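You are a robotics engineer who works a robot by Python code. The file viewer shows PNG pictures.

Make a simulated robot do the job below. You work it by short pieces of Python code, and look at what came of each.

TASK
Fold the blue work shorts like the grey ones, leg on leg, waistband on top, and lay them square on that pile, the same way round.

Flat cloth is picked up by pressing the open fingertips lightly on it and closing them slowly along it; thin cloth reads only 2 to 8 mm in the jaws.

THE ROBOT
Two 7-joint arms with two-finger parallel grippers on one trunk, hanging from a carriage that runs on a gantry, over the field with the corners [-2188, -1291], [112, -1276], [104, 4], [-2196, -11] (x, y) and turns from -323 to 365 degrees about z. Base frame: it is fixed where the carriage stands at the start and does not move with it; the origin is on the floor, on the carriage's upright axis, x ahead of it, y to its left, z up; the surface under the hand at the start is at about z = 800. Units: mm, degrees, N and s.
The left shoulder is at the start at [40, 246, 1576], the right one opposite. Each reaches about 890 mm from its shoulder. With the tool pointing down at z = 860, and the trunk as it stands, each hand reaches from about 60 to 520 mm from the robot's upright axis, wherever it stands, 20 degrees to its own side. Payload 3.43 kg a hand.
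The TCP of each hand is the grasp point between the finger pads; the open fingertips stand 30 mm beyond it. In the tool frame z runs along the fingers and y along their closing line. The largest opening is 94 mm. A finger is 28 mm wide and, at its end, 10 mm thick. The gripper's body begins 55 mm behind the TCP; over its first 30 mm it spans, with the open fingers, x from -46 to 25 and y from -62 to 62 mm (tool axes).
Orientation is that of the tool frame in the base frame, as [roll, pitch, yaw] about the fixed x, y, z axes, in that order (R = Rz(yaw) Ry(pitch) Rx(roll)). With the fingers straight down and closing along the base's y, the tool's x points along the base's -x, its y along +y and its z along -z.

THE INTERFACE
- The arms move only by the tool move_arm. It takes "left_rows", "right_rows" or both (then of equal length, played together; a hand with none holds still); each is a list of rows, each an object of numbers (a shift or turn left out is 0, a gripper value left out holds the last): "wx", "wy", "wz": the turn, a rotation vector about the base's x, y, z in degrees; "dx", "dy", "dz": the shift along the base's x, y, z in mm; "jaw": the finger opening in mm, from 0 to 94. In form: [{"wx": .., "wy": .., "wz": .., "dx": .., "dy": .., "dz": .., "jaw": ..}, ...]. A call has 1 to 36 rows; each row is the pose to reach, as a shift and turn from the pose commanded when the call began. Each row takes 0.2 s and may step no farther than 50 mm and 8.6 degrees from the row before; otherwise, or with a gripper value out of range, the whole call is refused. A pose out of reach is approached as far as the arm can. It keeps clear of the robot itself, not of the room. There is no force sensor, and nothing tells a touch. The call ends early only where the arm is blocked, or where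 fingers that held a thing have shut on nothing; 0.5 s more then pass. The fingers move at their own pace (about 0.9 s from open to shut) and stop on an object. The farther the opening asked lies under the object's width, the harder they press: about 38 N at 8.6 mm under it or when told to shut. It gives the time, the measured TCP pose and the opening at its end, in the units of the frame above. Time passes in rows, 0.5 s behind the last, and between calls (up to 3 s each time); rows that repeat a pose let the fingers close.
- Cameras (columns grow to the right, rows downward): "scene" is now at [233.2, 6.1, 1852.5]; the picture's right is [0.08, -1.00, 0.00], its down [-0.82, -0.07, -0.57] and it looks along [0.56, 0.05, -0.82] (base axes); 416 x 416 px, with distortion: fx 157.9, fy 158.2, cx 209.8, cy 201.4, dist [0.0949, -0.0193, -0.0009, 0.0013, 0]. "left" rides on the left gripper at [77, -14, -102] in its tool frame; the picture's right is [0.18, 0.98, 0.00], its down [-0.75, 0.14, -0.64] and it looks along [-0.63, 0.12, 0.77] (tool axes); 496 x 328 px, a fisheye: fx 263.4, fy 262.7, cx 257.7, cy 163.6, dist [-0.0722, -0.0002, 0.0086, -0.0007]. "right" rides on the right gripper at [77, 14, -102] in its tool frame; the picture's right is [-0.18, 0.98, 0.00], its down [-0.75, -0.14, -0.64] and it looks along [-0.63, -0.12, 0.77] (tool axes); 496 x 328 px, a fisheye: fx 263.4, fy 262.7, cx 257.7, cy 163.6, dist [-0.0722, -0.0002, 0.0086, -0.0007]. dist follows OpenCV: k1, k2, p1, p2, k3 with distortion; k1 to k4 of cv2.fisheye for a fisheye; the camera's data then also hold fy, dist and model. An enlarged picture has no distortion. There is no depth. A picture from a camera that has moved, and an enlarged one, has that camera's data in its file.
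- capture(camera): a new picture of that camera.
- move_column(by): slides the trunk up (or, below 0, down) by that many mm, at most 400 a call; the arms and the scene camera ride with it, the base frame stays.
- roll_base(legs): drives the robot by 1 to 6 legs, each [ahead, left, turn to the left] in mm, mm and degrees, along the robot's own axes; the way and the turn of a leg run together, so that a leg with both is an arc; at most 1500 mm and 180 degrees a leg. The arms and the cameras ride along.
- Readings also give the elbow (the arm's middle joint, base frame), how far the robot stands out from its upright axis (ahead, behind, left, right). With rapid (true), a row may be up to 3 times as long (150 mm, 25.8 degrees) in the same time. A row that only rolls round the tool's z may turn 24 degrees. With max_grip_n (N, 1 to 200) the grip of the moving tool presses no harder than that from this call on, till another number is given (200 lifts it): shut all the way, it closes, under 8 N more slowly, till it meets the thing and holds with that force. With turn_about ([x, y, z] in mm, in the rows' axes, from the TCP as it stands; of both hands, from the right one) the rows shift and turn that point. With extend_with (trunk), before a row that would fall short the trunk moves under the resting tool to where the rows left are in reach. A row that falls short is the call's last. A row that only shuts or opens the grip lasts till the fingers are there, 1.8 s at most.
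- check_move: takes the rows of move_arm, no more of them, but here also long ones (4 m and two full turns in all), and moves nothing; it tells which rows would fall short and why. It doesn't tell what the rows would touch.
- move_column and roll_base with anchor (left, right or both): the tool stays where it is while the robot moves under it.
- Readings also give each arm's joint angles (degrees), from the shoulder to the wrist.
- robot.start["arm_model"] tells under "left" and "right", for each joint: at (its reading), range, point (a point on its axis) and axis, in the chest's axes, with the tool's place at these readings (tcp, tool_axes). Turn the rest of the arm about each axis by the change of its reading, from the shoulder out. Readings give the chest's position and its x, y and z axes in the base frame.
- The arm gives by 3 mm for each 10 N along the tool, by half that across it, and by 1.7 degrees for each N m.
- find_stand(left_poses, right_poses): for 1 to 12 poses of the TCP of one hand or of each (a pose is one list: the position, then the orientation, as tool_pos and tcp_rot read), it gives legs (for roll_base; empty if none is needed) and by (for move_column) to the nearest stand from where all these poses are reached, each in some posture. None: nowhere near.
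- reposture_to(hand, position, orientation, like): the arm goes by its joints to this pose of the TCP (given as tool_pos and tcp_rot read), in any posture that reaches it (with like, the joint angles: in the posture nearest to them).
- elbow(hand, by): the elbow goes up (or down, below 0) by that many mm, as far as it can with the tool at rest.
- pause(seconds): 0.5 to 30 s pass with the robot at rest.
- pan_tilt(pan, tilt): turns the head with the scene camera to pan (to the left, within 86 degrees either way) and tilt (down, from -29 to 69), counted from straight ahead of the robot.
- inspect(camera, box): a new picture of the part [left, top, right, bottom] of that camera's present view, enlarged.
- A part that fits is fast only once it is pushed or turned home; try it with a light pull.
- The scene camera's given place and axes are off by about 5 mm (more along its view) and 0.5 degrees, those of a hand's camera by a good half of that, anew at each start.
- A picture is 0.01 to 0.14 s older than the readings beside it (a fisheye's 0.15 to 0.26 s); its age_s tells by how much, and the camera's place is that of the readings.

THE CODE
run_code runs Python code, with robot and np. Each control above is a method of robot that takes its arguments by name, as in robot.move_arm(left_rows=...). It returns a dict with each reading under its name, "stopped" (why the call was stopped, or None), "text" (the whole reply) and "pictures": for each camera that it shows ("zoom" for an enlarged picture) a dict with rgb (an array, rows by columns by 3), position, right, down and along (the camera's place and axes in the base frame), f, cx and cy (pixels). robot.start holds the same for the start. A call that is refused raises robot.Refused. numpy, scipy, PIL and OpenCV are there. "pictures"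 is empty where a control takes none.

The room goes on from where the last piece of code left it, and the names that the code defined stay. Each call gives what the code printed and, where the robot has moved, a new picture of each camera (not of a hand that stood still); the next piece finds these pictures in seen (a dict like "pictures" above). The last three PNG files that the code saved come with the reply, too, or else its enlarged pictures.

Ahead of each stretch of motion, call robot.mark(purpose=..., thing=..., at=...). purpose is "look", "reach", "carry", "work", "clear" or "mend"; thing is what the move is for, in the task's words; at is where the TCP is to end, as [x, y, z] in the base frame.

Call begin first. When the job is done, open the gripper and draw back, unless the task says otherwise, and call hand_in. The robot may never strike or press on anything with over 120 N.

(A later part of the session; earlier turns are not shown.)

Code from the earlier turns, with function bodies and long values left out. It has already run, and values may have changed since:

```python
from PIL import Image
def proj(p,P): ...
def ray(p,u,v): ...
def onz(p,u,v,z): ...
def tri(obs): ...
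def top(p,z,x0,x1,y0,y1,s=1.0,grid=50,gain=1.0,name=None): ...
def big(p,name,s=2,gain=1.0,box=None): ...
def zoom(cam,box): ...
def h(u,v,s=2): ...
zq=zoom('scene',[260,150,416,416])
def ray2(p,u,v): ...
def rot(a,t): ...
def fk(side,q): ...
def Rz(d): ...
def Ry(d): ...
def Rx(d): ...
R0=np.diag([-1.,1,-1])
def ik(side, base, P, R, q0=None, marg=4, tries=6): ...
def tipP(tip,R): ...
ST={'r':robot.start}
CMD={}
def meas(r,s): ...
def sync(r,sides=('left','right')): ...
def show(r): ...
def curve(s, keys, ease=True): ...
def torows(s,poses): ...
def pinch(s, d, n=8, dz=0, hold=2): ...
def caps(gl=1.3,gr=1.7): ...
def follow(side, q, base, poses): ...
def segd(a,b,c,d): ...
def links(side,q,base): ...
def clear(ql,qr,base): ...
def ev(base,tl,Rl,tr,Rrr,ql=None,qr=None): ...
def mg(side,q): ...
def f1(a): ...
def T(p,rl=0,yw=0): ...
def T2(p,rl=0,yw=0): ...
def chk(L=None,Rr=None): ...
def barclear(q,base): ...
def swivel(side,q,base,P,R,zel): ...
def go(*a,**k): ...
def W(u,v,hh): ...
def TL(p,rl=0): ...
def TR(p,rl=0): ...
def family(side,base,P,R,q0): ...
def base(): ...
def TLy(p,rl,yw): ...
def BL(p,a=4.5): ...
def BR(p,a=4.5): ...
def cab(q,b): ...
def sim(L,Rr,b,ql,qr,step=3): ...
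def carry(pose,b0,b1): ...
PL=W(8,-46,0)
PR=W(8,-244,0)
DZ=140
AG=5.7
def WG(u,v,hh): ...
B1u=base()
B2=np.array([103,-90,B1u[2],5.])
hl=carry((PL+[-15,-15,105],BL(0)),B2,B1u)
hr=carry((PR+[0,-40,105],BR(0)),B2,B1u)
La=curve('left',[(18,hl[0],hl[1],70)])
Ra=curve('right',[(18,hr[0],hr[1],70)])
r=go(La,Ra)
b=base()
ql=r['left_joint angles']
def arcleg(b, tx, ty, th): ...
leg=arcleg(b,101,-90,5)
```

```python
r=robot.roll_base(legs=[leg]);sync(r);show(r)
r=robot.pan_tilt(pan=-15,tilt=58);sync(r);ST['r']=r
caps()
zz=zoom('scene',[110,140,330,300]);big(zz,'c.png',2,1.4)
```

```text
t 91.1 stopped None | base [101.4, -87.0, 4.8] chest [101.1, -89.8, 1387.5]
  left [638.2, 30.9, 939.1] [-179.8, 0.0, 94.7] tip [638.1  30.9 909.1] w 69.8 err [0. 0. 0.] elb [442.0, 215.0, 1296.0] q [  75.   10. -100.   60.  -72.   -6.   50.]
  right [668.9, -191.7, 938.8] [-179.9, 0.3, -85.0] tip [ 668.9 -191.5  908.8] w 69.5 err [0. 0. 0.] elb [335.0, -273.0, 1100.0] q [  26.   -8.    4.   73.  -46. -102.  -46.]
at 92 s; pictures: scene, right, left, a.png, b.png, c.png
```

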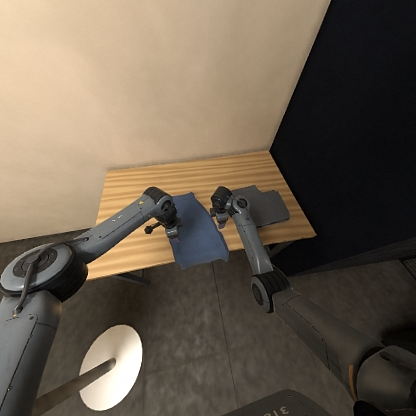

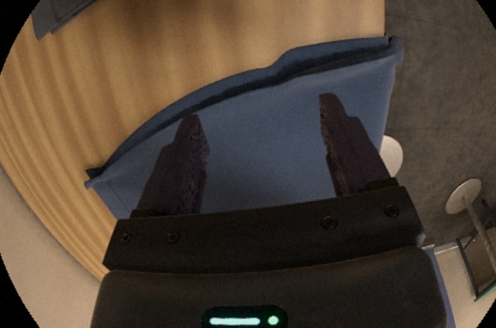

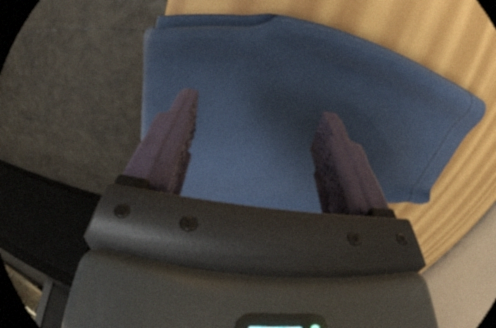

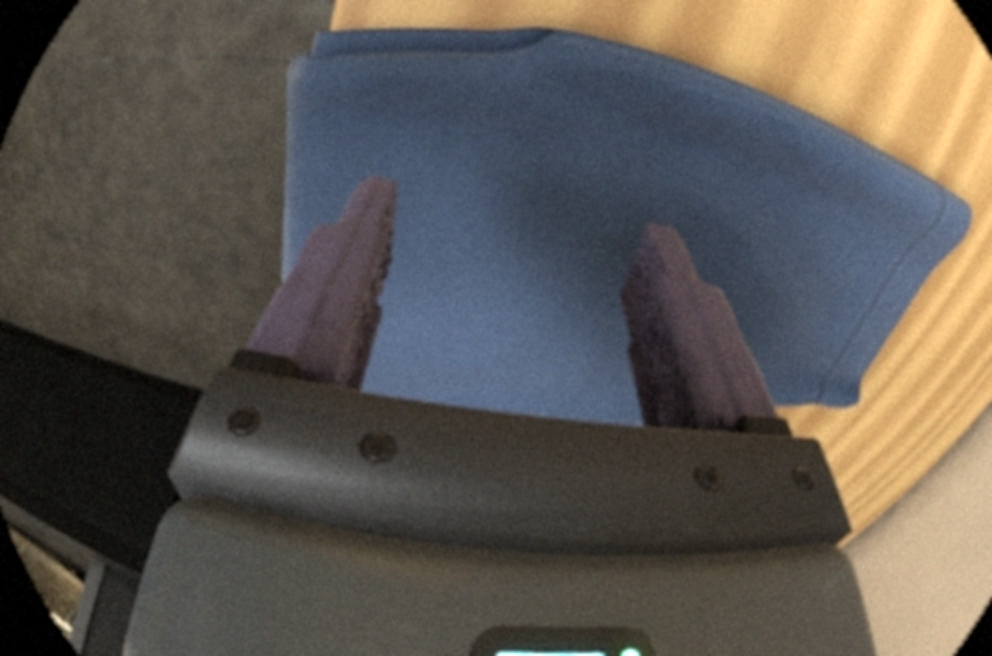

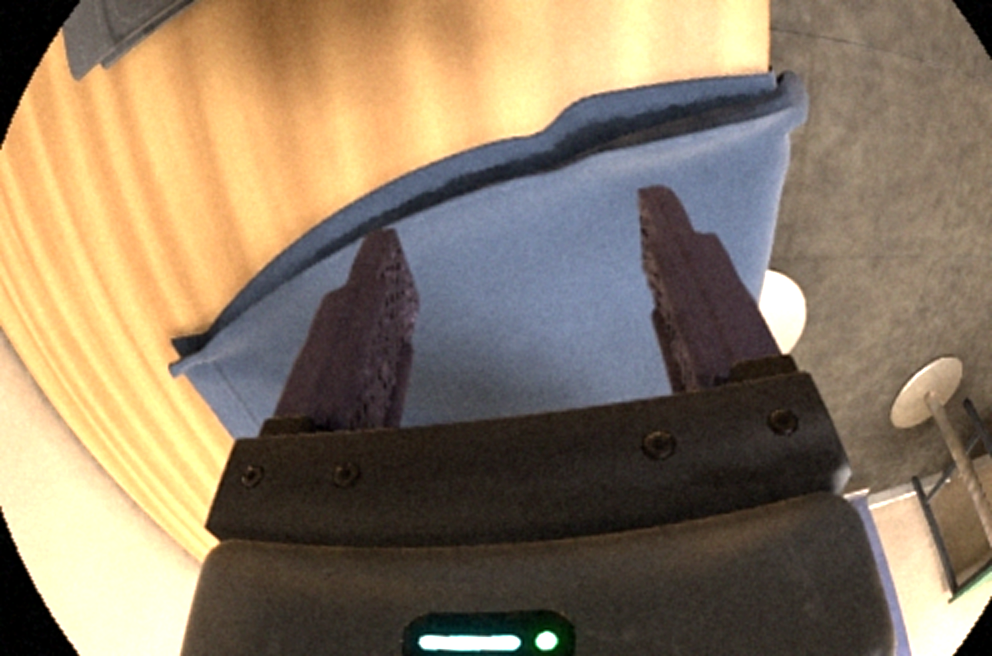

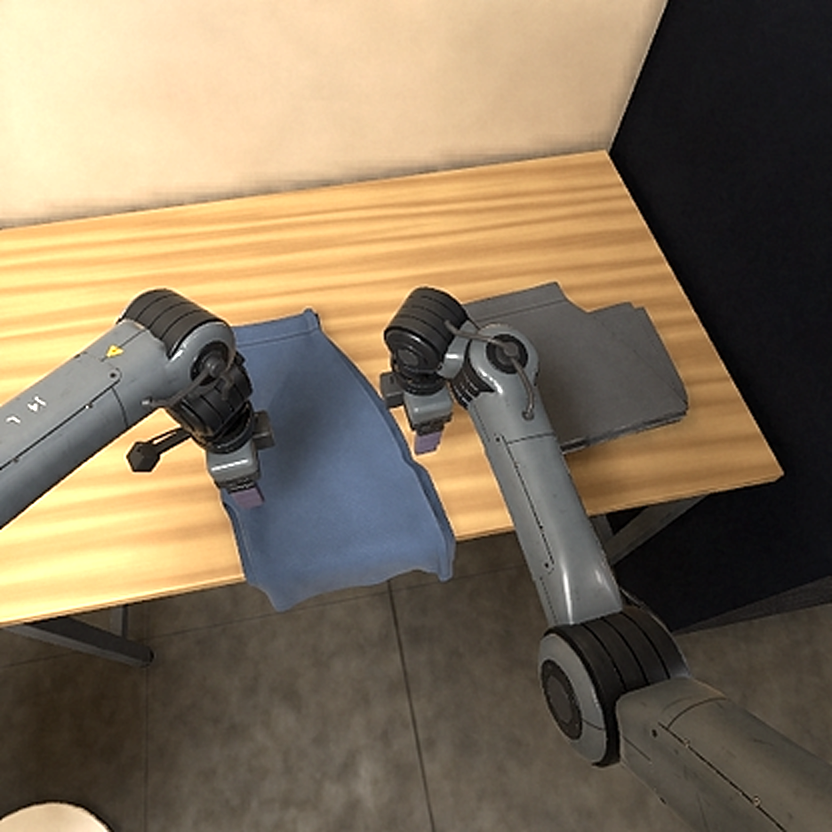

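```python
pl=robot.capture(camera='left')['pictures']['left'];pr=robot.capture(camera='right')['pictures']['right']
a=top(pl,812,520,980,-30,160,s=1.8,gain=1.5);b_=top(pr,808,520,980,-260,-60,s=1.8,gain=1.6)
Image.fromarray(np.concatenate([a,b_],1)).save('top.png')
zcab=zoom('scene',[250,130,416,330]);big(zcab,'c.png',2,3.0)
B2=base();ql0=ST['r']['left_joint angles'];qr0=ST['r']['right_joint angles']
def plan(ql,qr,B3,pf=42,pe=55,step=5):
    sv=dict(CMD)
    La=curve('left',[(6,PL,BL(0),70)]);Ra=curve('right',[(6,PR,BR(0),70)])
    print('pick');ql,qr=sim(La,Ra,B2,ql,qr,6)
    CMD['left']=La[-1][:2];CMD['right']=Ra[-1][:2]
    el=carry((WG(275,-44,268),BL(pf,AG)),B3,B2);er=carry((WG(275,-242,268),BR(pf,AG)),B3,B2)
    La=curve('left',[(8,PL+[25,0,190],BL(20),None),(13,PL+[90,-15,285],BL(35),None),(20,*el,None)]);Ra=curve('right',[(8,PR+[25,0,190],BR(20),None),(13,PR+[90,-15,285],BR(35),None),(20,*er,None)])
    print('lift');ql,qr=sim(La,Ra,B2,ql,qr,step)
    CMD['left']=carry(La[-1],B2,B3);CMD['right']=carry(Ra[-1],B2,B3)
    La=curve('left',[(10,WG(150,-44,125),BL((pf+pe)/2,AG),None),(20,WG(22,-44,15),BL(pe,AG),None)]);Ra=curve('right',[(10,WG(150,-242,125),BR((pf+pe)/2,AG),None),(20,WG(22,-242,15),BR(pe,AG),None)])
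    print('lay');ql,qr=sim(La,Ra,B3,ql,qr,step)
    CMD.update(sv)
plan(ql0,qr0,np.array([103,-380,B2[2],B2[3]]))
```

```text
pick
   6 e0 q[66, -3, -109, 30, -60, 3, 37] el[425, 141, 1240] bar 243 | e0 q[31, -2, -15, 50, -33, -79, -43] el[361, -294, 1114] cab 413 arms 86
lift
   5 e0 q[76, 14, -103, 68, -64, -15, 53] el[438, 242, 1302] bar 218 | e0 q[24, -3, -10, 77, -39, -91, -40] el[324, -294, 1090] cab 419 arms 91
   10 e0 q[87, 21, -99, 87, -68, -26, 63] el[436, 280, 1364] bar 227 | e0 q[25, -3, -9, 95, -41, -95, -39] el[329, -294, 1093] cab 418 arms 95
   15 e0 q[91, 12, -101, 72, -60, -29, 55] el[453, 226, 1386] bar 253 | e0 q[36, 6, -13, 86, -38, -81, -39] el[386, -342, 1132] cab 365 arms 95
   20 e0 q[78, -18, -58, 12, -30, -42, -11] el[441, 58, 1339] bar 262 | e0 q[52, 12, -16, 58, -31, -60, -48] el[446, -371, 1204] cab 336 arms 87
lay
   5 e0 q[67, -4, -69, 45, -33, -52, 5] el[438, -153, 1266] bar 508 | e0 q[39, 17, -19, 72, -28, -58, -45] el[399, -690, 1151] cab 16 arms 87
   10 e0 q[58, 5, -84, 63, -19, -58, 11] el[411, -108, 1211] bar 482 | e0 q[22, 25, -27, 85, -12, -49, -45] el[319, -740, 1108] cab 10 arms 97
   15 e0 q[56, 7, -103, 71, -4, -64, 16] el[396, -97, 1190] bar 471 | e0 q[9, 30, -35, 91, 7, -39, -50] el[249, -770, 1093] cab 33 arms 92
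   20 e0 q[55, 5, -115, 71, 5, -67, 20] el[390, -108, 1180] bar 476 | e0 q[2, 31, -38, 91, 17, -32, -53] el[213, -777, 1089] cab 58 arms 98
at 92 s; pictures: top.png, c.png
```

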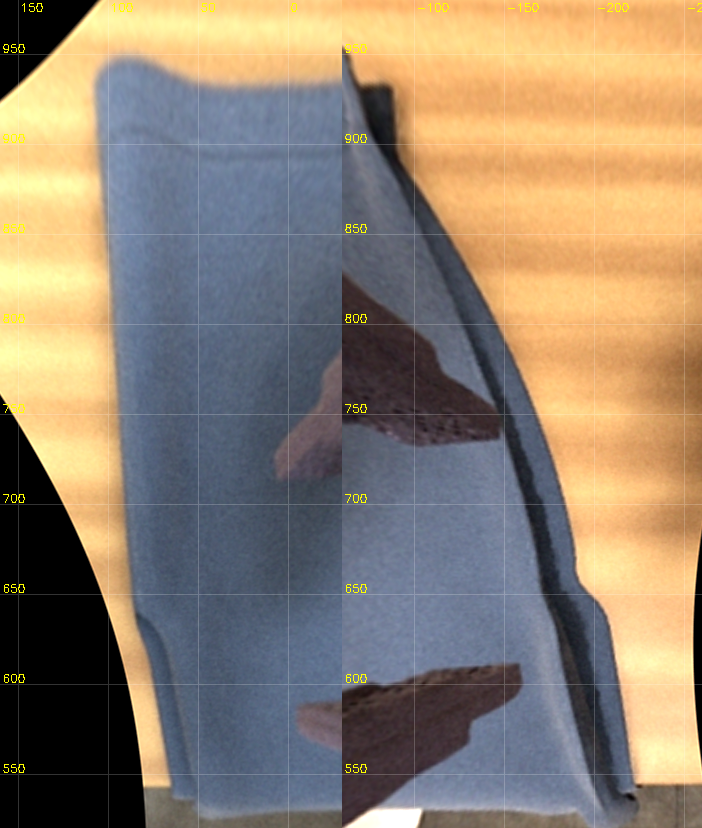

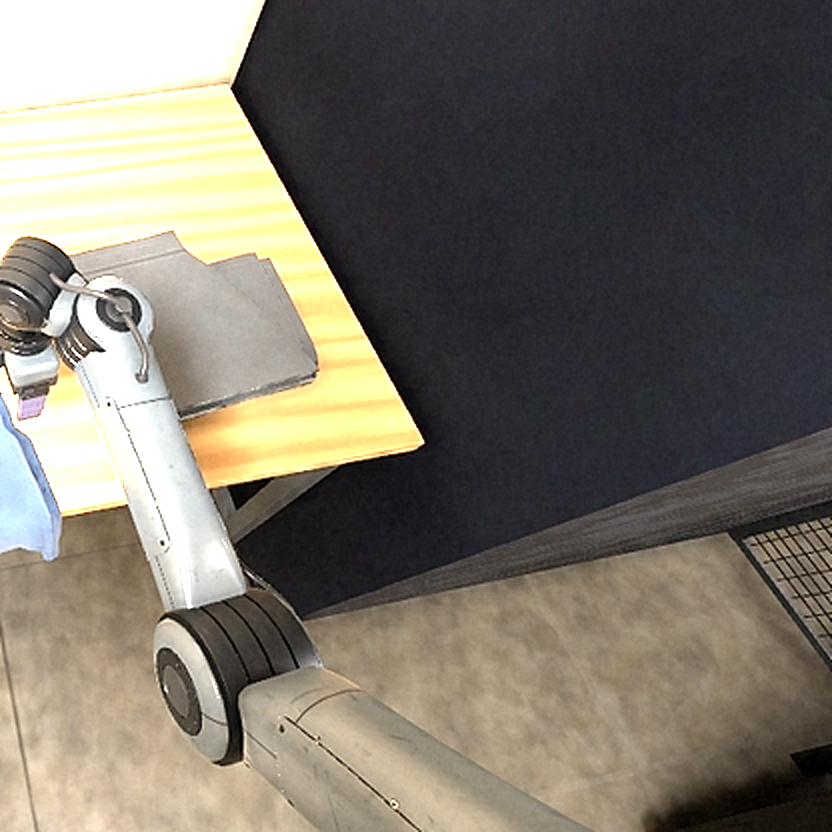

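```python
def vplane(p,uv):
    d=ray(p,*uv);return p['position'][:2],d[:2]/np.linalg.norm(d[:2])
def cross2(obs):
    A_=np.zeros((2,2));b=np.zeros(2)
    for o,d in obs: M=np.eye(2)-np.outer(d,d);A_+=M;b+=M@o
    return np.linalg.solve(A_,b)
for n,p,uv in [('now',zcab,h(828,429)),('now',zcab,h(560,522)),('now',zcab,h(310,616)),('start',zq,h(828,420)),('start',zq,h(560,467))]:
    o,d=vplane(p,uv);print(n,o.round(),d.round(3),'at y=-730,-760,-790: x=',[round(o[0]+d[0]*(y-o[1])/d[1]) for y in (-730,-760,-790)])
print('front foot',onz(zcab,*h(330,615),0).round(),onz(zcab,*h(725,534),0).round(),'side foot',onz(zcab,*h(236,548),0).round(),onz(zcab,*h(305,617),0).round())
for n,p,uv in [('now',zcab,h(264,2)),('now',zcab,h(233,82)),('start',zq,h(543,2)),('start',zq,h(476,98))]:
    o,d=vplane(p,uv);print('far',n,'at x=1250,1280: y=',[round(o[1]+d[1]*(x-o[0])/d[0]) for x in (1250,1280)])
zc2=zoom('scene',[270,235,340,305]);big(zc2,'a.png',2,3.5)
```

```text
now [330. -88.] [ 0.119 -0.993] at y=-730,-760,-790: x= [407, 411, 414]
now [330. -88.] [ 0.123 -0.992] at y=-730,-760,-790: x= [409, 413, 417]
now [330. -88.] [ 0.114 -0.993] at y=-730,-760,-790: x= [404, 407, 411]
start [233.   6.] [ 0.227 -0.974] at y=-730,-760,-790: x= [405, 412, 419]
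start [233.   6.] [ 0.229 -0.973] at y=-730,-760,-790: x= [406, 414, 421]
front foot [ 411. -893.    0.] [  415. -1887.     0.] side foot [ 584. -740.    0.] [ 417. -836.    0.]
far now at x=1250,1280: y= [-724, -745]
far now at x=1250,1280: y= [-724, -745]
far start at x=1250,1280: y= [-725, -746]
far start at x=1250,1280: y= [-726, -747]
at 92 s; pictures: a.png
```

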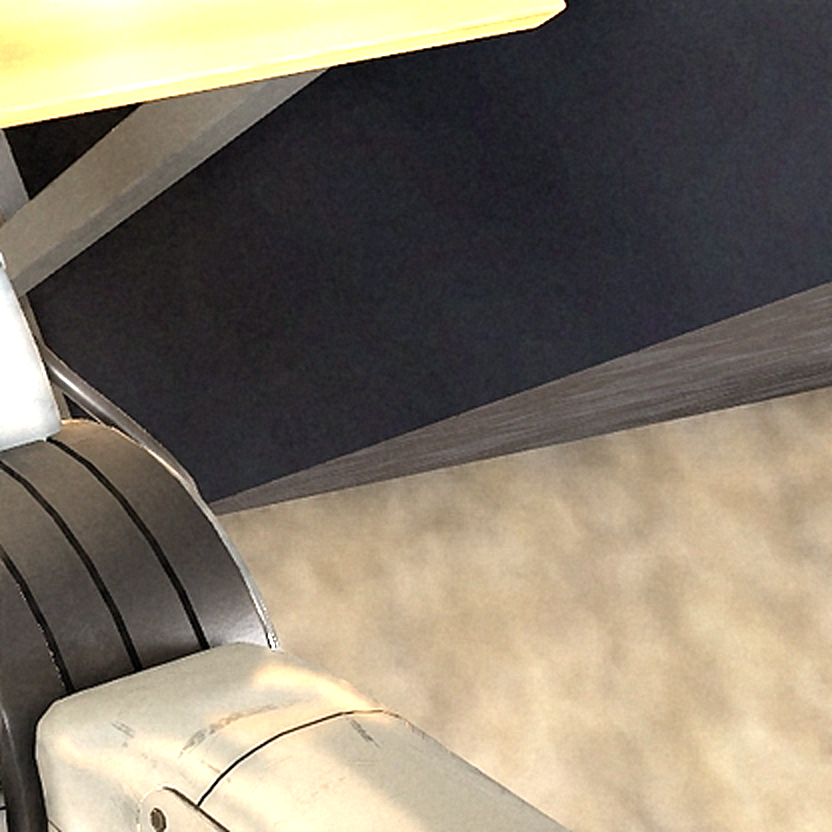

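```python
def cab(q,b):
    m=1e9
    for a_,b_,rad in links('right',q,np.array(b,float)):
        Pp=a_+(b_-a_)*np.linspace(0,1,20)[:,None]
        m=min(m,(np.hypot(np.maximum(405-Pp[:,0],0),np.maximum(Pp[:,1]+732,0))-rad).min())
    return round(m)
def summ(L,Rr,b,ql,qr,tag):
    fl=follow('left',ql,b,L);fr=follow('right',qr,b,Rr);QL=np.array([a[1] for a in fl]);QR=np.array([a[1] for a in fr])
    print('   ',tag,'err',max(a[0] for a in fl),max(a[0] for a in fr),'| L q2min',QL[:,1].min(),'q4min',QL[:,3].min(),'q5',QL[:,4].min(),'| R q2min',QR[:,1].min(),'q4min',QR[:,3].min(),'q6',QR[:,5].min(),'cab',min(cab(q,b) for q in QR),'arms',min(clear(a,c,np.array(b)) for a,c in zip(QL,QR)),'| end',fl[-1][2],fr[-1][2])
    return QL[-1],QR[-1]
sv=dict(CMD)
La=curve('left',[(6,PL,BL(0),70)]);Ra=curve('right',[(6,PR,BR(0),70)])
qa,qb=summ(La,Ra,B2,ql0,qr0,'pick');CMD['left']=La[-1][:2];CMD['right']=Ra[-1][:2]
La=curve('left',[(6,PL+[12,0,150],BL(15),None),(12,PL+[40,0,300],BL(35),None)]);Ra=curve('right',[(6,PR+[12,0,150],BR(15),None),(12,PR+[40,0,300],BR(35),None)])
qa,qb=summ(La,Ra,B2,qa,qb,'lift');top_=(La[-1],Ra[-1]);print(qa,qb)
for y,hd,pf in [(-330,4.8,50),(-330,-5,48),(-300,-10,48),(-270,-12,50),(-300,-5,50),(-360,0,48)]:
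    B3=np.array([103,y,B2[2],hd]);print(y,hd,pf)
    CMD['left']=carry(top_[0],B2,B3);CMD['right']=carry(top_[1],B2,B3)
    La=curve('left',[(10,WG(270,-44,268),BL(pf,AG),None)]);Ra=curve('right',[(10,WG(270,-242,268),BR(pf,AG),None)])
    q1,q2=summ(La,Ra,B3,qa,qb,'fwd');CMD['left']=La[-1][:2];CMD['right']=Ra[-1][:2]
    La=curve('left',[(7,WG(150,-44,125),BL((pf+55)/2,AG),None),(14,WG(22,-44,15),BL(55,AG),None)]);Ra=curve('right',[(7,WG(150,-242,125),BR((pf+55)/2,AG),None),(14,WG(22,-242,15),BR(55,AG),None)])
    summ(La,Ra,B3,q1,q2,'lay')
CMD.update(sv)
```

```text
pick err 0.0 0.0 | L q2min -3.0 q4min 30.0 q5 -71.0 | R q2min -7.0 q4min 50.0 q6 -100.0 cab 382 arms 86 | end [ 425.  141. 1240.] [ 361. -294. 1114.]
    lift err 0.0 0.0 | L q2min 0.0 q4min 35.0 q5 -71.0 | R q2min -4.0 q4min 53.0 q6 -97.0 cab 384 arms 88 | end [ 429.  299. 1394.] [ 329. -298. 1093.]
[ 92.  25. -98.  98. -71. -32.  69.] [ 25.  -2. -11. 105. -41. -97. -38.]
-330 4.8 50
    fwd err 0.0 0.0 | L q2min -22.0 q4min 13.0 q5 -71.0 | R q2min -2.0 q4min 67.0 q6 -96.0 cab 28 arms 88 | end [ 432. -211. 1333.] [ 418. -649. 1175.]
    lay err 0.0 0.0 | L q2min -19.0 q4min 19.0 q5 -33.0 | R q2min 18.0 q4min 69.0 q6 -53.0 cab 15 arms 86 | end [ 400. -118. 1194.] [ 181. -726. 1085.]
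-330 -5 48
    fwd err 0.0 0.0 | L q2min -2.0 q4min 41.0 q5 -71.0 | R q2min -2.0 q4min 50.0 q6 -96.0 cab 39 arms 84 | end [ 496. -161. 1365.] [ 413. -633. 1220.]
    lay err 0.0 0.0 | L q2min -2.0 q4min 42.0 q5 -49.0 | R q2min 8.0 q4min 51.0 q6 -48.0 cab 24 arms 89 | end [ 456. -147. 1222.] [ 175. -715. 1080.]
-300 -10 48
    fwd err 0.0 0.0 | L q2min 1.0 q4min 44.0 q5 -71.0 | R q2min -2.0 q4min 38.0 q6 -96.0 cab 66 arms 89 | end [ 515. -145. 1367.] [ 406. -602. 1250.]
    lay err 0.0 0.0 | L q2min -0.0 q4min 45.0 q5 -52.0 | R q2min 2.0 q4min 40.0 q6 -44.0 cab 42 arms 87 | end [ 467. -145. 1215.] [ 161. -676. 1078.]
-270 -12 50
    fwd err 0.0 0.0 | L q2min -0.0 q4min 42.0 q5 -71.0 | R q2min -2.0 q4min 33.0 q6 -95.0 cab 79 arms 87 | end [ 517. -140. 1364.] [ 400. -580. 1259.]
    lay err 0.0 0.0 | L q2min -4.0 q4min 43.0 q5 -51.0 | R q2min 2.0 q4min 36.0 q6 -39.0 cab 44 arms 88 | end [ 464. -149. 1214.] [ 156. -646. 1078.]
-300 -5 50
    fwd err 0.0 0.0 | L q2min -8.0 q4min 34.0 q5 -71.0 | R q2min -2.0 q4min 51.0 q6 -96.0 cab 56 arms 84 | end [ 486. -163. 1357.] [ 405. -618. 1213.]
    lay err 0.0 0.0 | L q2min -7.0 q4min 36.0 q5 -47.0 | R q2min 10.0 q4min 53.0 q6 -46.0 cab 39 arms 88 | end [ 446. -144. 1217.] [ 168. -692. 1083.]
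-360 0 48
    fwd err 0.0 0.0 | L q2min -7.0 q4min 36.0 q5 -71.0 | R q2min -2.0 q4min 59.0 q6 -96.0 cab 17 arms 86 | end [ 475. -182. 1361.] [ 421. -659. 1199.]
    lay err 0.0 0.0 | L q2min -6.0 q4min 38.0 q5 -46.0 | R q2min 11.0 q4min 60.0 q6 -53.0 cab 2 arms 88 | end [ 442. -152. 1229.] [ 193. -750. 1083.]
at 92 s; pictures: none, as the robot has not moved
```

```python
PL=np.array([655,47,803.]);PR=np.array([670.5,-149,803.])
La=curve('left',[(5,PL+[0,0,32],BL(0),70),(10,PL+[0,0,0],BL(0),70)]);Ra=curve('right',[(5,PR+[0,0,32],BR(0),70),(10,PR+[0,0,0],BR(0),70)])
r=go(La,Ra)
caps()
```

```text
left rows 10 max step [21.   0.1]
   right rows 10 max step [23.5  0.2]
t 94.7 stopped None | base [101.3, -87.0, 4.8] chest [101.1, -90.1, 1387.7]
  left [655.7, 46.6, 835.0] [-179.8, 0.0, 94.7] tip [655.6  46.6 805. ] w 69.8 err [ 0.7 -0.4  2. ] elb [425.0, 143.0, 1240.0] q [  66.   -2. -107.   29.  -61.    1.   35.]
  right [671.1, -149.0, 835.0] [-180.0, 0.0, -85.5] tip [ 671.1 -149.   805. ] w 69.5 err [0.6 0.  2. ] elb [363.0, -293.0, 1116.0] q [ 32.  -2. -15.  50. -34. -79. -41.]
at 95 s; pictures: scene, right, left, a.png, b.png
```

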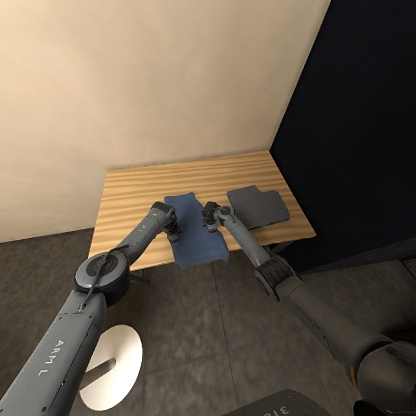

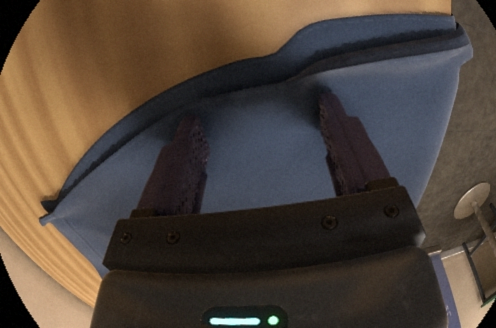

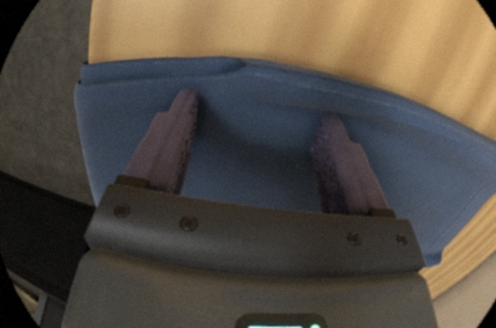

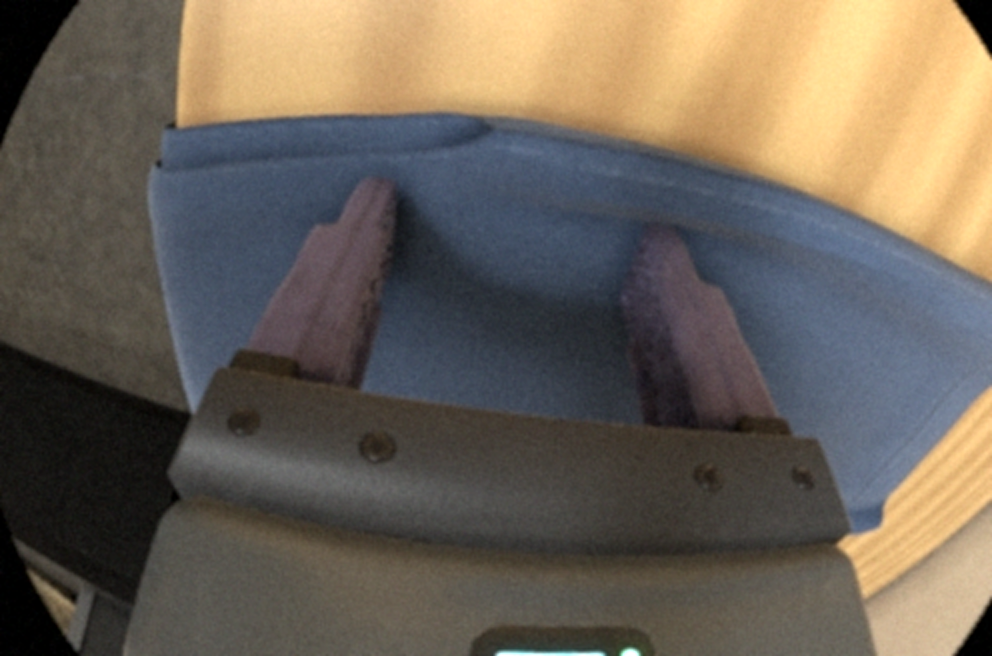

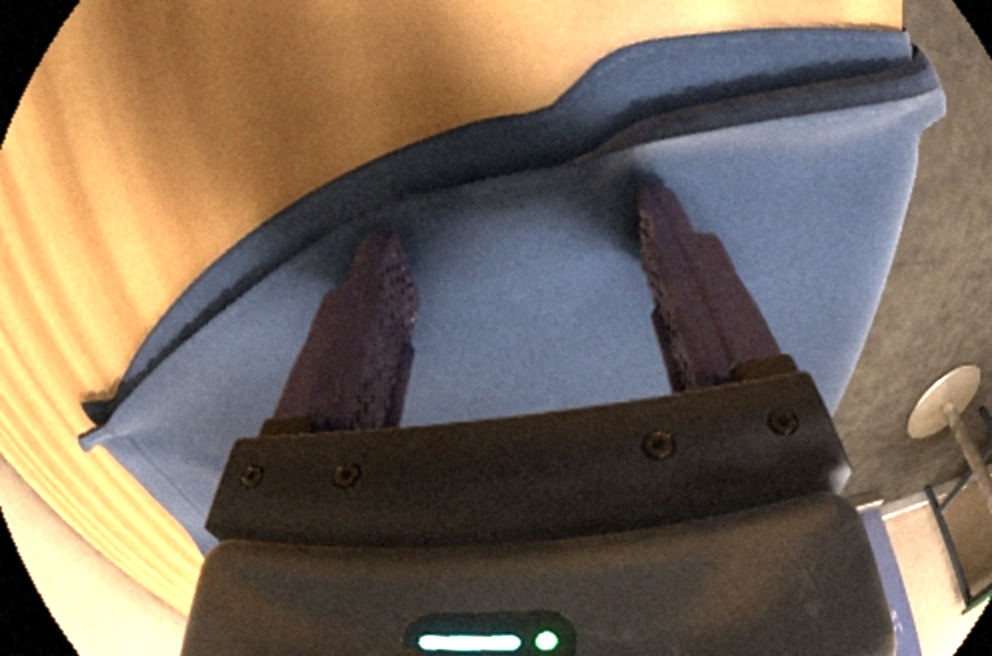

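```python
r=go(pinch('left',[0,0,0],n=11,dz=-0.3),pinch('right',[0,0,0],n=11,dz=-0.3))
caps()
zz=zoom('scene',[130,160,270,300]);big(zz,'c.png',2,1.4)
```

```text
left rows 13 max step [0.1 0. ]
   right rows 13 max step [0.1 0. ]
t 99.8 stopped None | base [101.4, -87.0, 4.8] chest [101.7, -89.9, 1387.5]
  left [657.1, 46.1, 836.9] [-179.7, -0.1, 94.5] tip [656.9  46.1 806.9] w 10.1 err [ 2.1 -0.9  4.2] elb [425.0, 139.0, 1240.0] q [  66.   -3. -107.   28.  -62.    1.   35.]
  right [673.1, -147.4, 837.0] [-179.6, 0.1, -85.5] tip [ 673.3 -147.3  807. ] w 8.3 err [2.6 1.6 4.3] elb [363.0, -293.0, 1115.0] q [ 32.  -2. -16.  50. -34. -79. -41.]
at 100 s; pictures: scene, right, left, a.png, b.png, c.png
```

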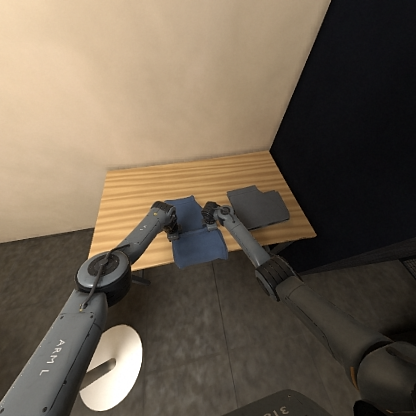

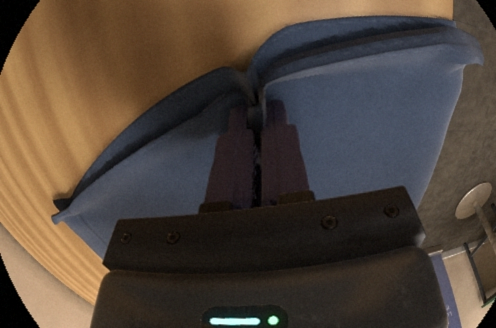

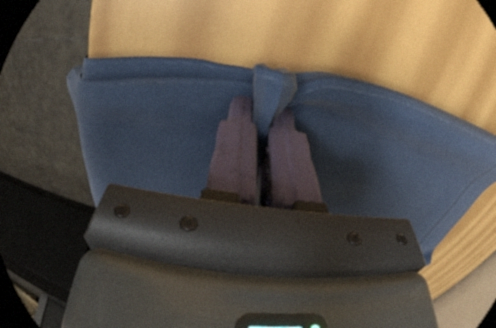

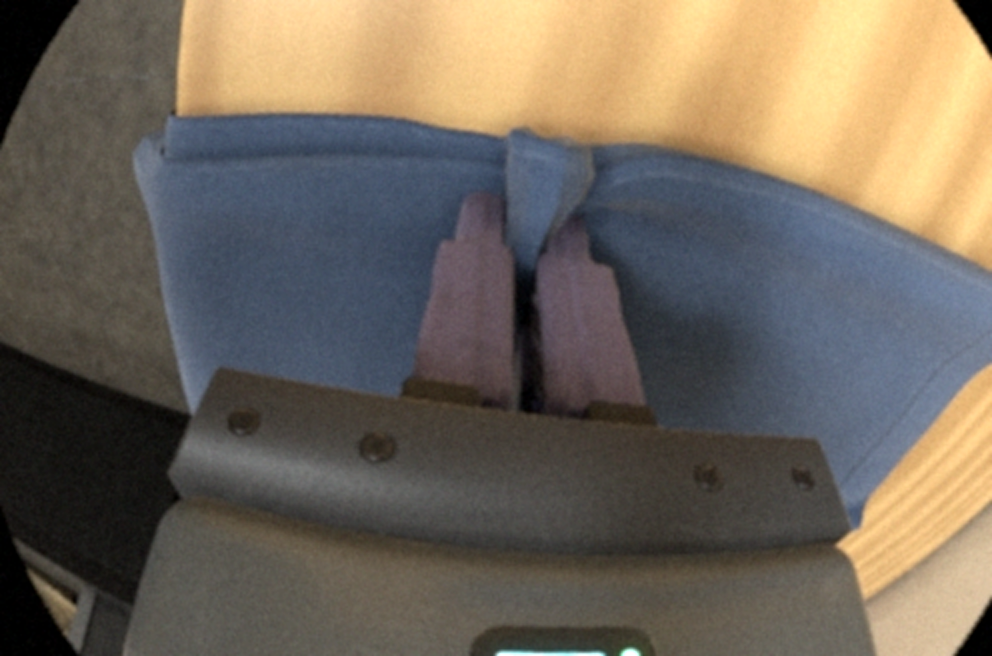

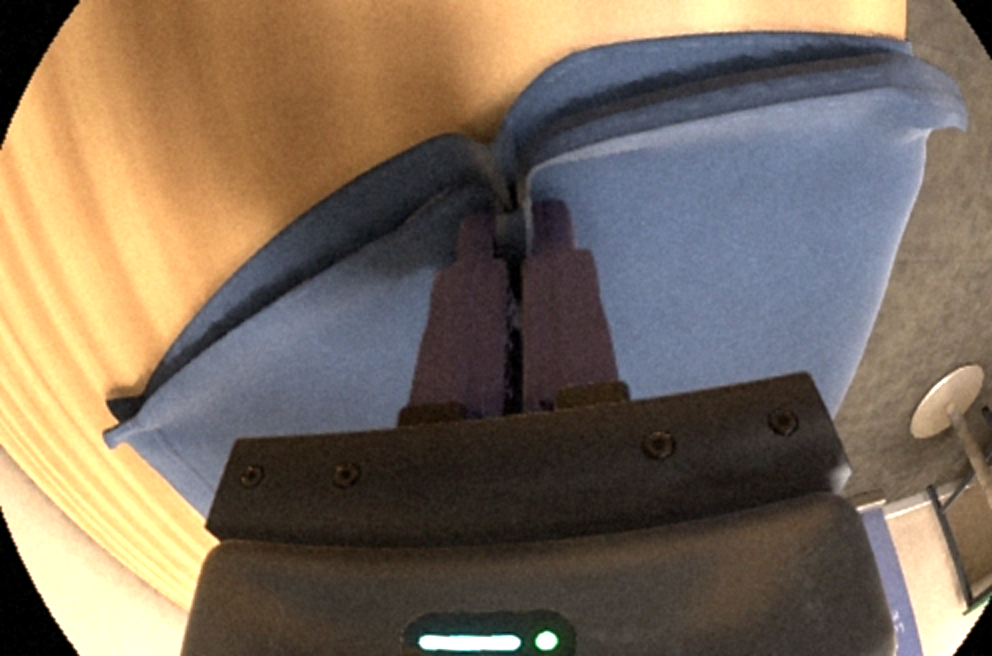

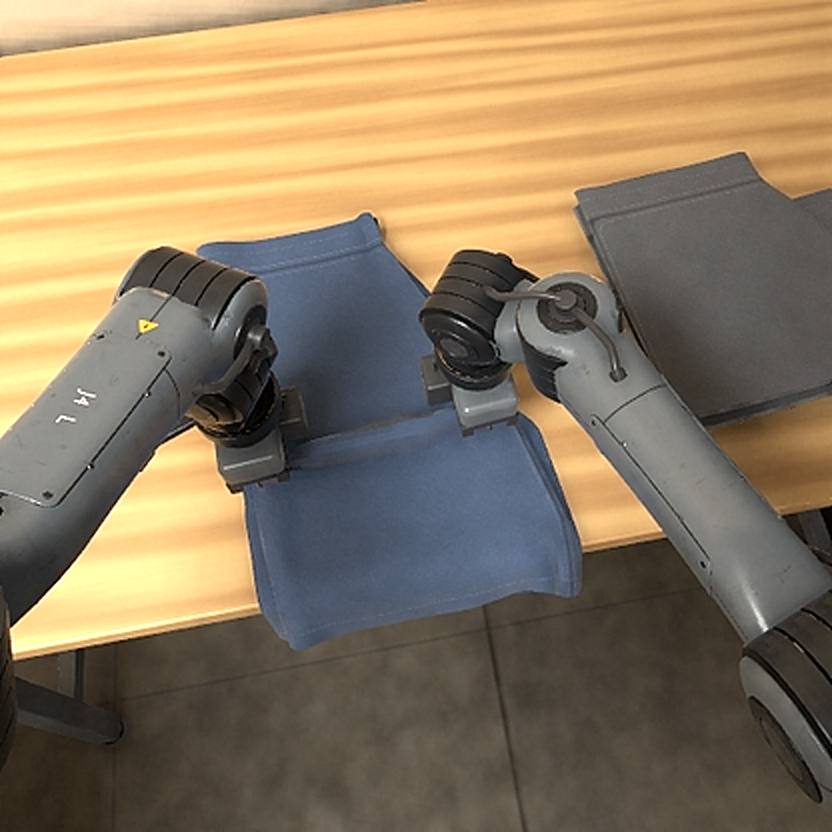

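```python
zq1=zoom('right',[205,40,305,140]);big(zq1,'c.png',2,2.4)
robot.mark(purpose='carry',thing='blue work shorts, onto the grey pile',at=[690,-52,1125])
La=curve('left',[(7,PL+[5,0,85],BL(8),None)]);Ra=curve('right',[(7,PR+[5,0,85],BR(8),None)])
r=go(La,Ra)
caps()
```

```text
left rows 7 max step [18.1  1.7]
   right rows 7 max step [18.1  1.7]
t 101.7 stopped None | base [101.4, -87.0, 4.8] chest [100.9, -90.1, 1387.3]
  left [656.0, 46.6, 917.8] [172.1, -0.1, 94.7] tip [660.1  47.  888.1] w 8.3 err [ 0.2 -0.1  0.1] elb [436.0, 234.0, 1287.0] q [  74.   13. -102.   64.  -64.  -14.   50.]
  right [670.7, -149.0, 917.7] [-171.9, 0.1, -85.6] tip [ 674.9 -148.6  888. ] w 7.9 err [-0.6  0.3 -0. ] elb [328.0, -294.0, 1092.0] q [ 24.  -3. -10.  73. -41. -90. -38.]
at 102 s; pictures: scene, right, left, c.png, a.png, b.png
```

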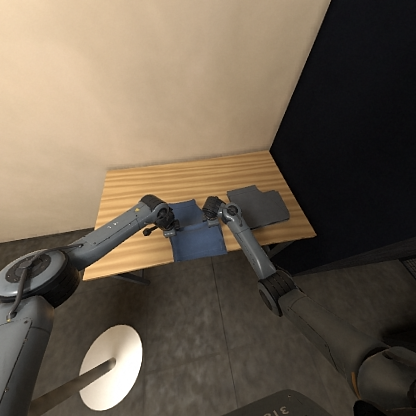

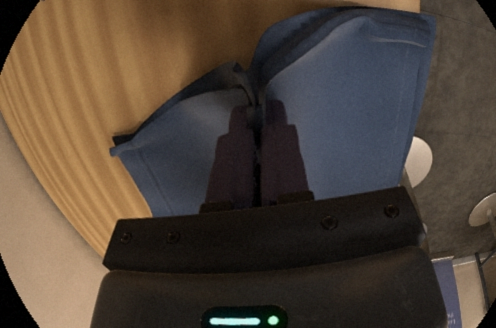

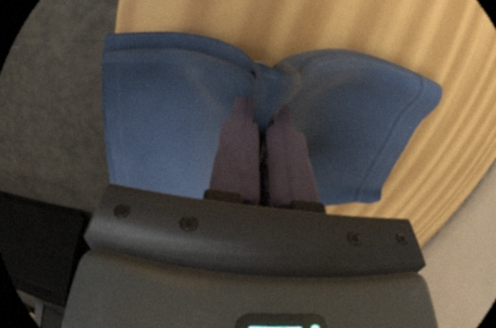

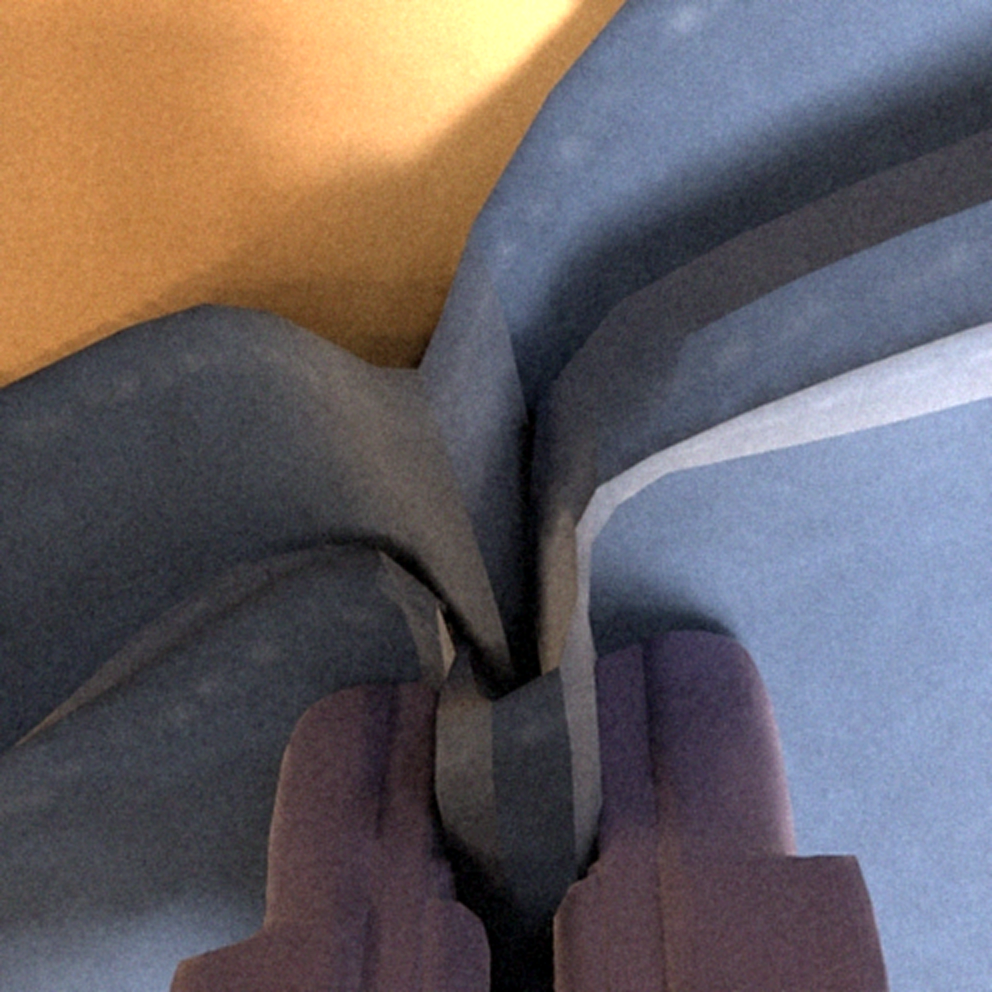

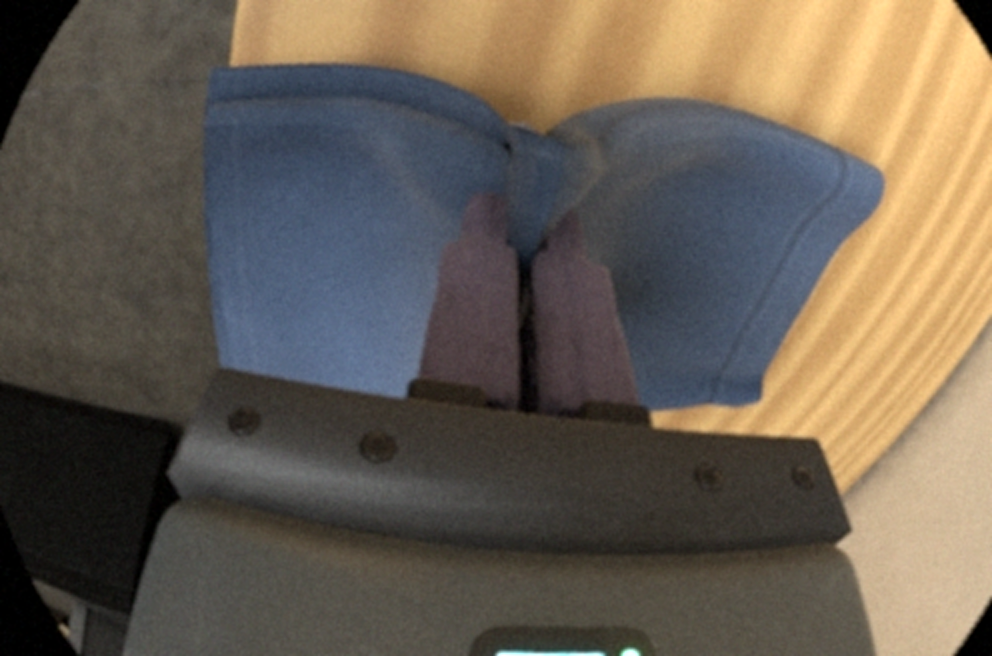

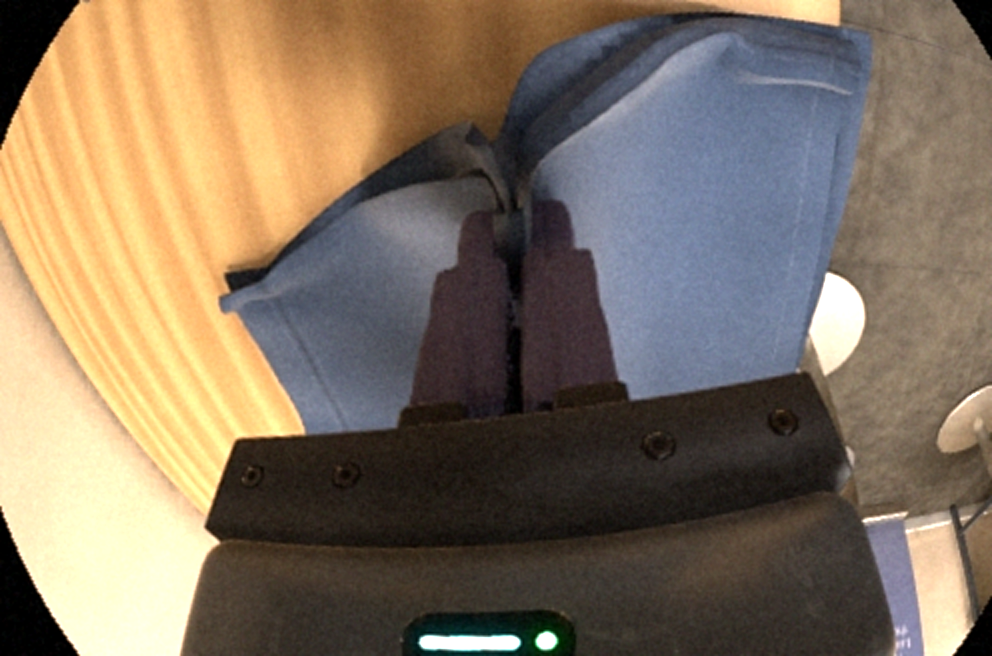

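```python
La=curve('left',[(7,PL+[25,2,200],BL(20),None),(15,PL+[55,4,305],BL(35),None)]);Ra=curve('right',[(7,PR+[25,2,200],BR(20),None),(15,PR+[55,4,305],BR(35),None)])
summ(La,Ra,B2,ST['r']['left_joint angles'],ST['r']['right_joint angles'],'lift')
r=go(La,Ra)
caps()
zz=zoom('scene',[110,120,290,300]);big(zz,'c.png',2,1.4)
```

```text
lift err 0.0 0.0 | L q2min 14.0 q4min 65.0 q5 -71.0 | R q2min -5.0 q4min 74.0 q6 -98.0 cab 388 arms 88 | end [ 429.  300. 1391.] [ 344. -294. 1102.]
   left rows 15 max step [21.7  2.5]
   right rows 15 max step [21.7  2.5]
t 105.4 stopped None | base [101.3, -87.0, 4.8] chest [100.7, -90.1, 1388.0]
  left [692.1, 49.5, 1132.2] [145.1, 0.0, 94.6] tip [ 709.2   50.9 1107.6] w 7.9 err [-0.7 -0.1 -0.4] elb [429.0, 299.9, 1385.0] q [ 90.  25. -94.  95. -72. -33.  65.]
  right [708.2, -145.8, 1132.4] [-145.0, 0.0, -85.4] tip [ 725.4 -144.4 1107.8] w 7.6 err [-0.1  0.6 -0.2] elb [344.0, -294.0, 1103.0] q [ 28.  -3. -11. 101. -44. -96. -35.]
at 107 s; pictures: scene, right, left, a.png, b.png, c.png
```

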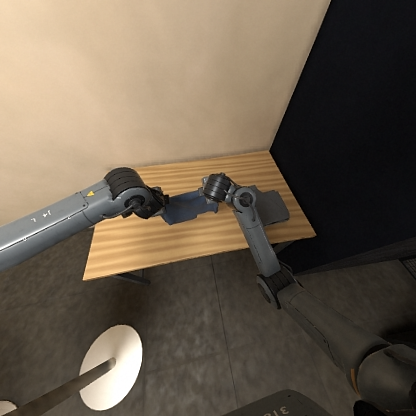

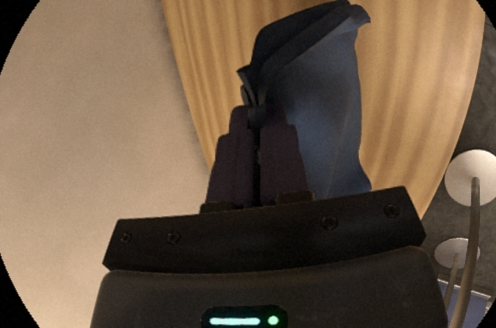

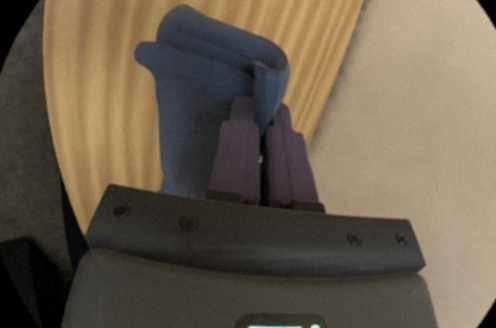

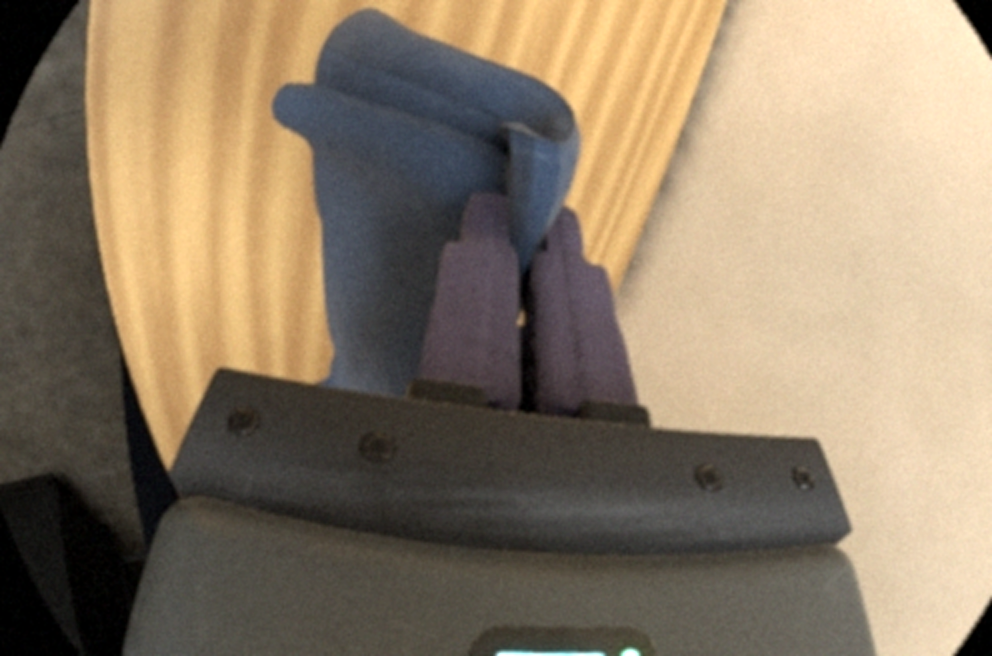

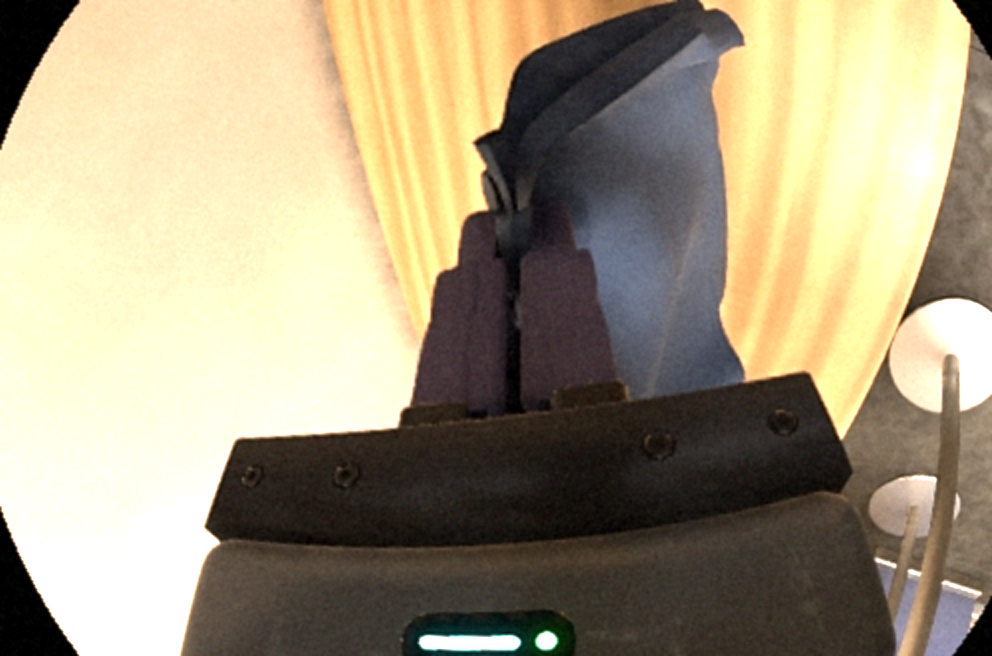

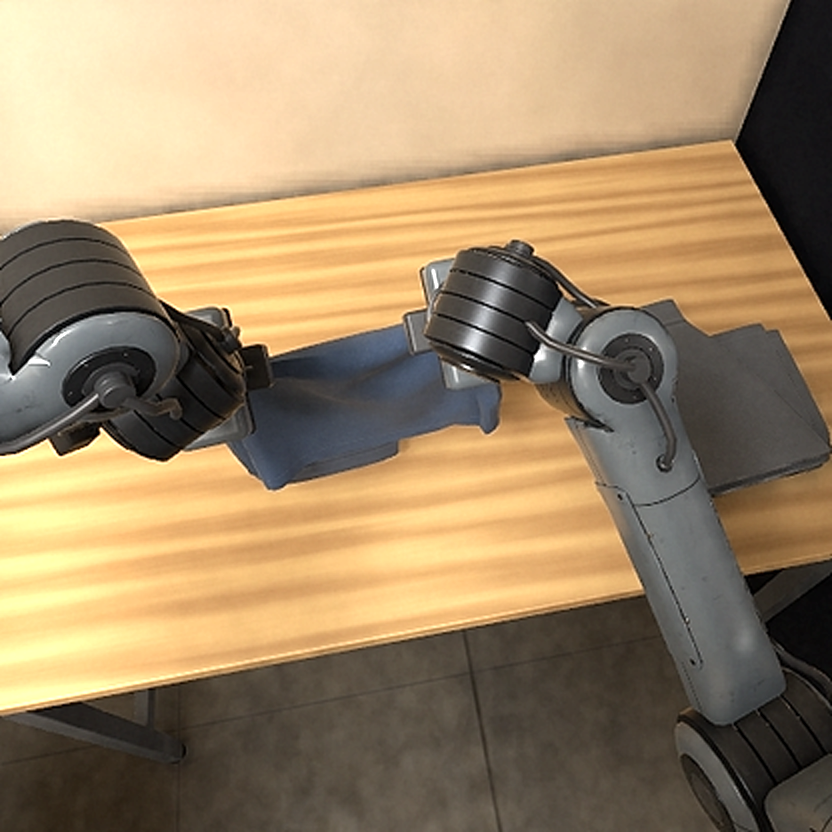

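```python
pl=robot.capture(camera='left')['pictures']['left'];pr=robot.capture(camera='right')['pictures']['right']
print('inner hem',tri([(zz,*h(274,488)),(pl,*h(276,102))]))
print('outer hem',tri([(zz,*h(490,433)),(pr,*h(743,43))]))
for z in (850,870,890): print(z,'waist centre',onz(pl,*h(368,10),z).round(),'waist corner',onz(zz,*h(398,452),z).round())
z1_=zoom('left',[120,0,320,160]);big(z1_,'a.png',2,1.7)
z2_=zoom('right',[220,0,390,150]);big(z2_,'b.png',2,2.2)
z3_=zoom('scene',[150,175,230,240]);big(z3_,'c.png',2,2.0)
```

```text
inner hem (array([674.0861552 ,  47.78360803, 941.04388376]), [0.3, 0.3])
outer hem (array([ 693.21950657, -182.39254111,  955.1102483 ]), [2.0, 2.0])
850 waist centre [751.  93. 850.] waist corner [739. -84. 850.]
870 waist centre [743.  94. 870.] waist corner [729. -84. 870.]
890 waist centre [736.  96. 890.] waist corner [719. -84. 890.]
at 107 s; pictures: a.png, b.png, c.png
```

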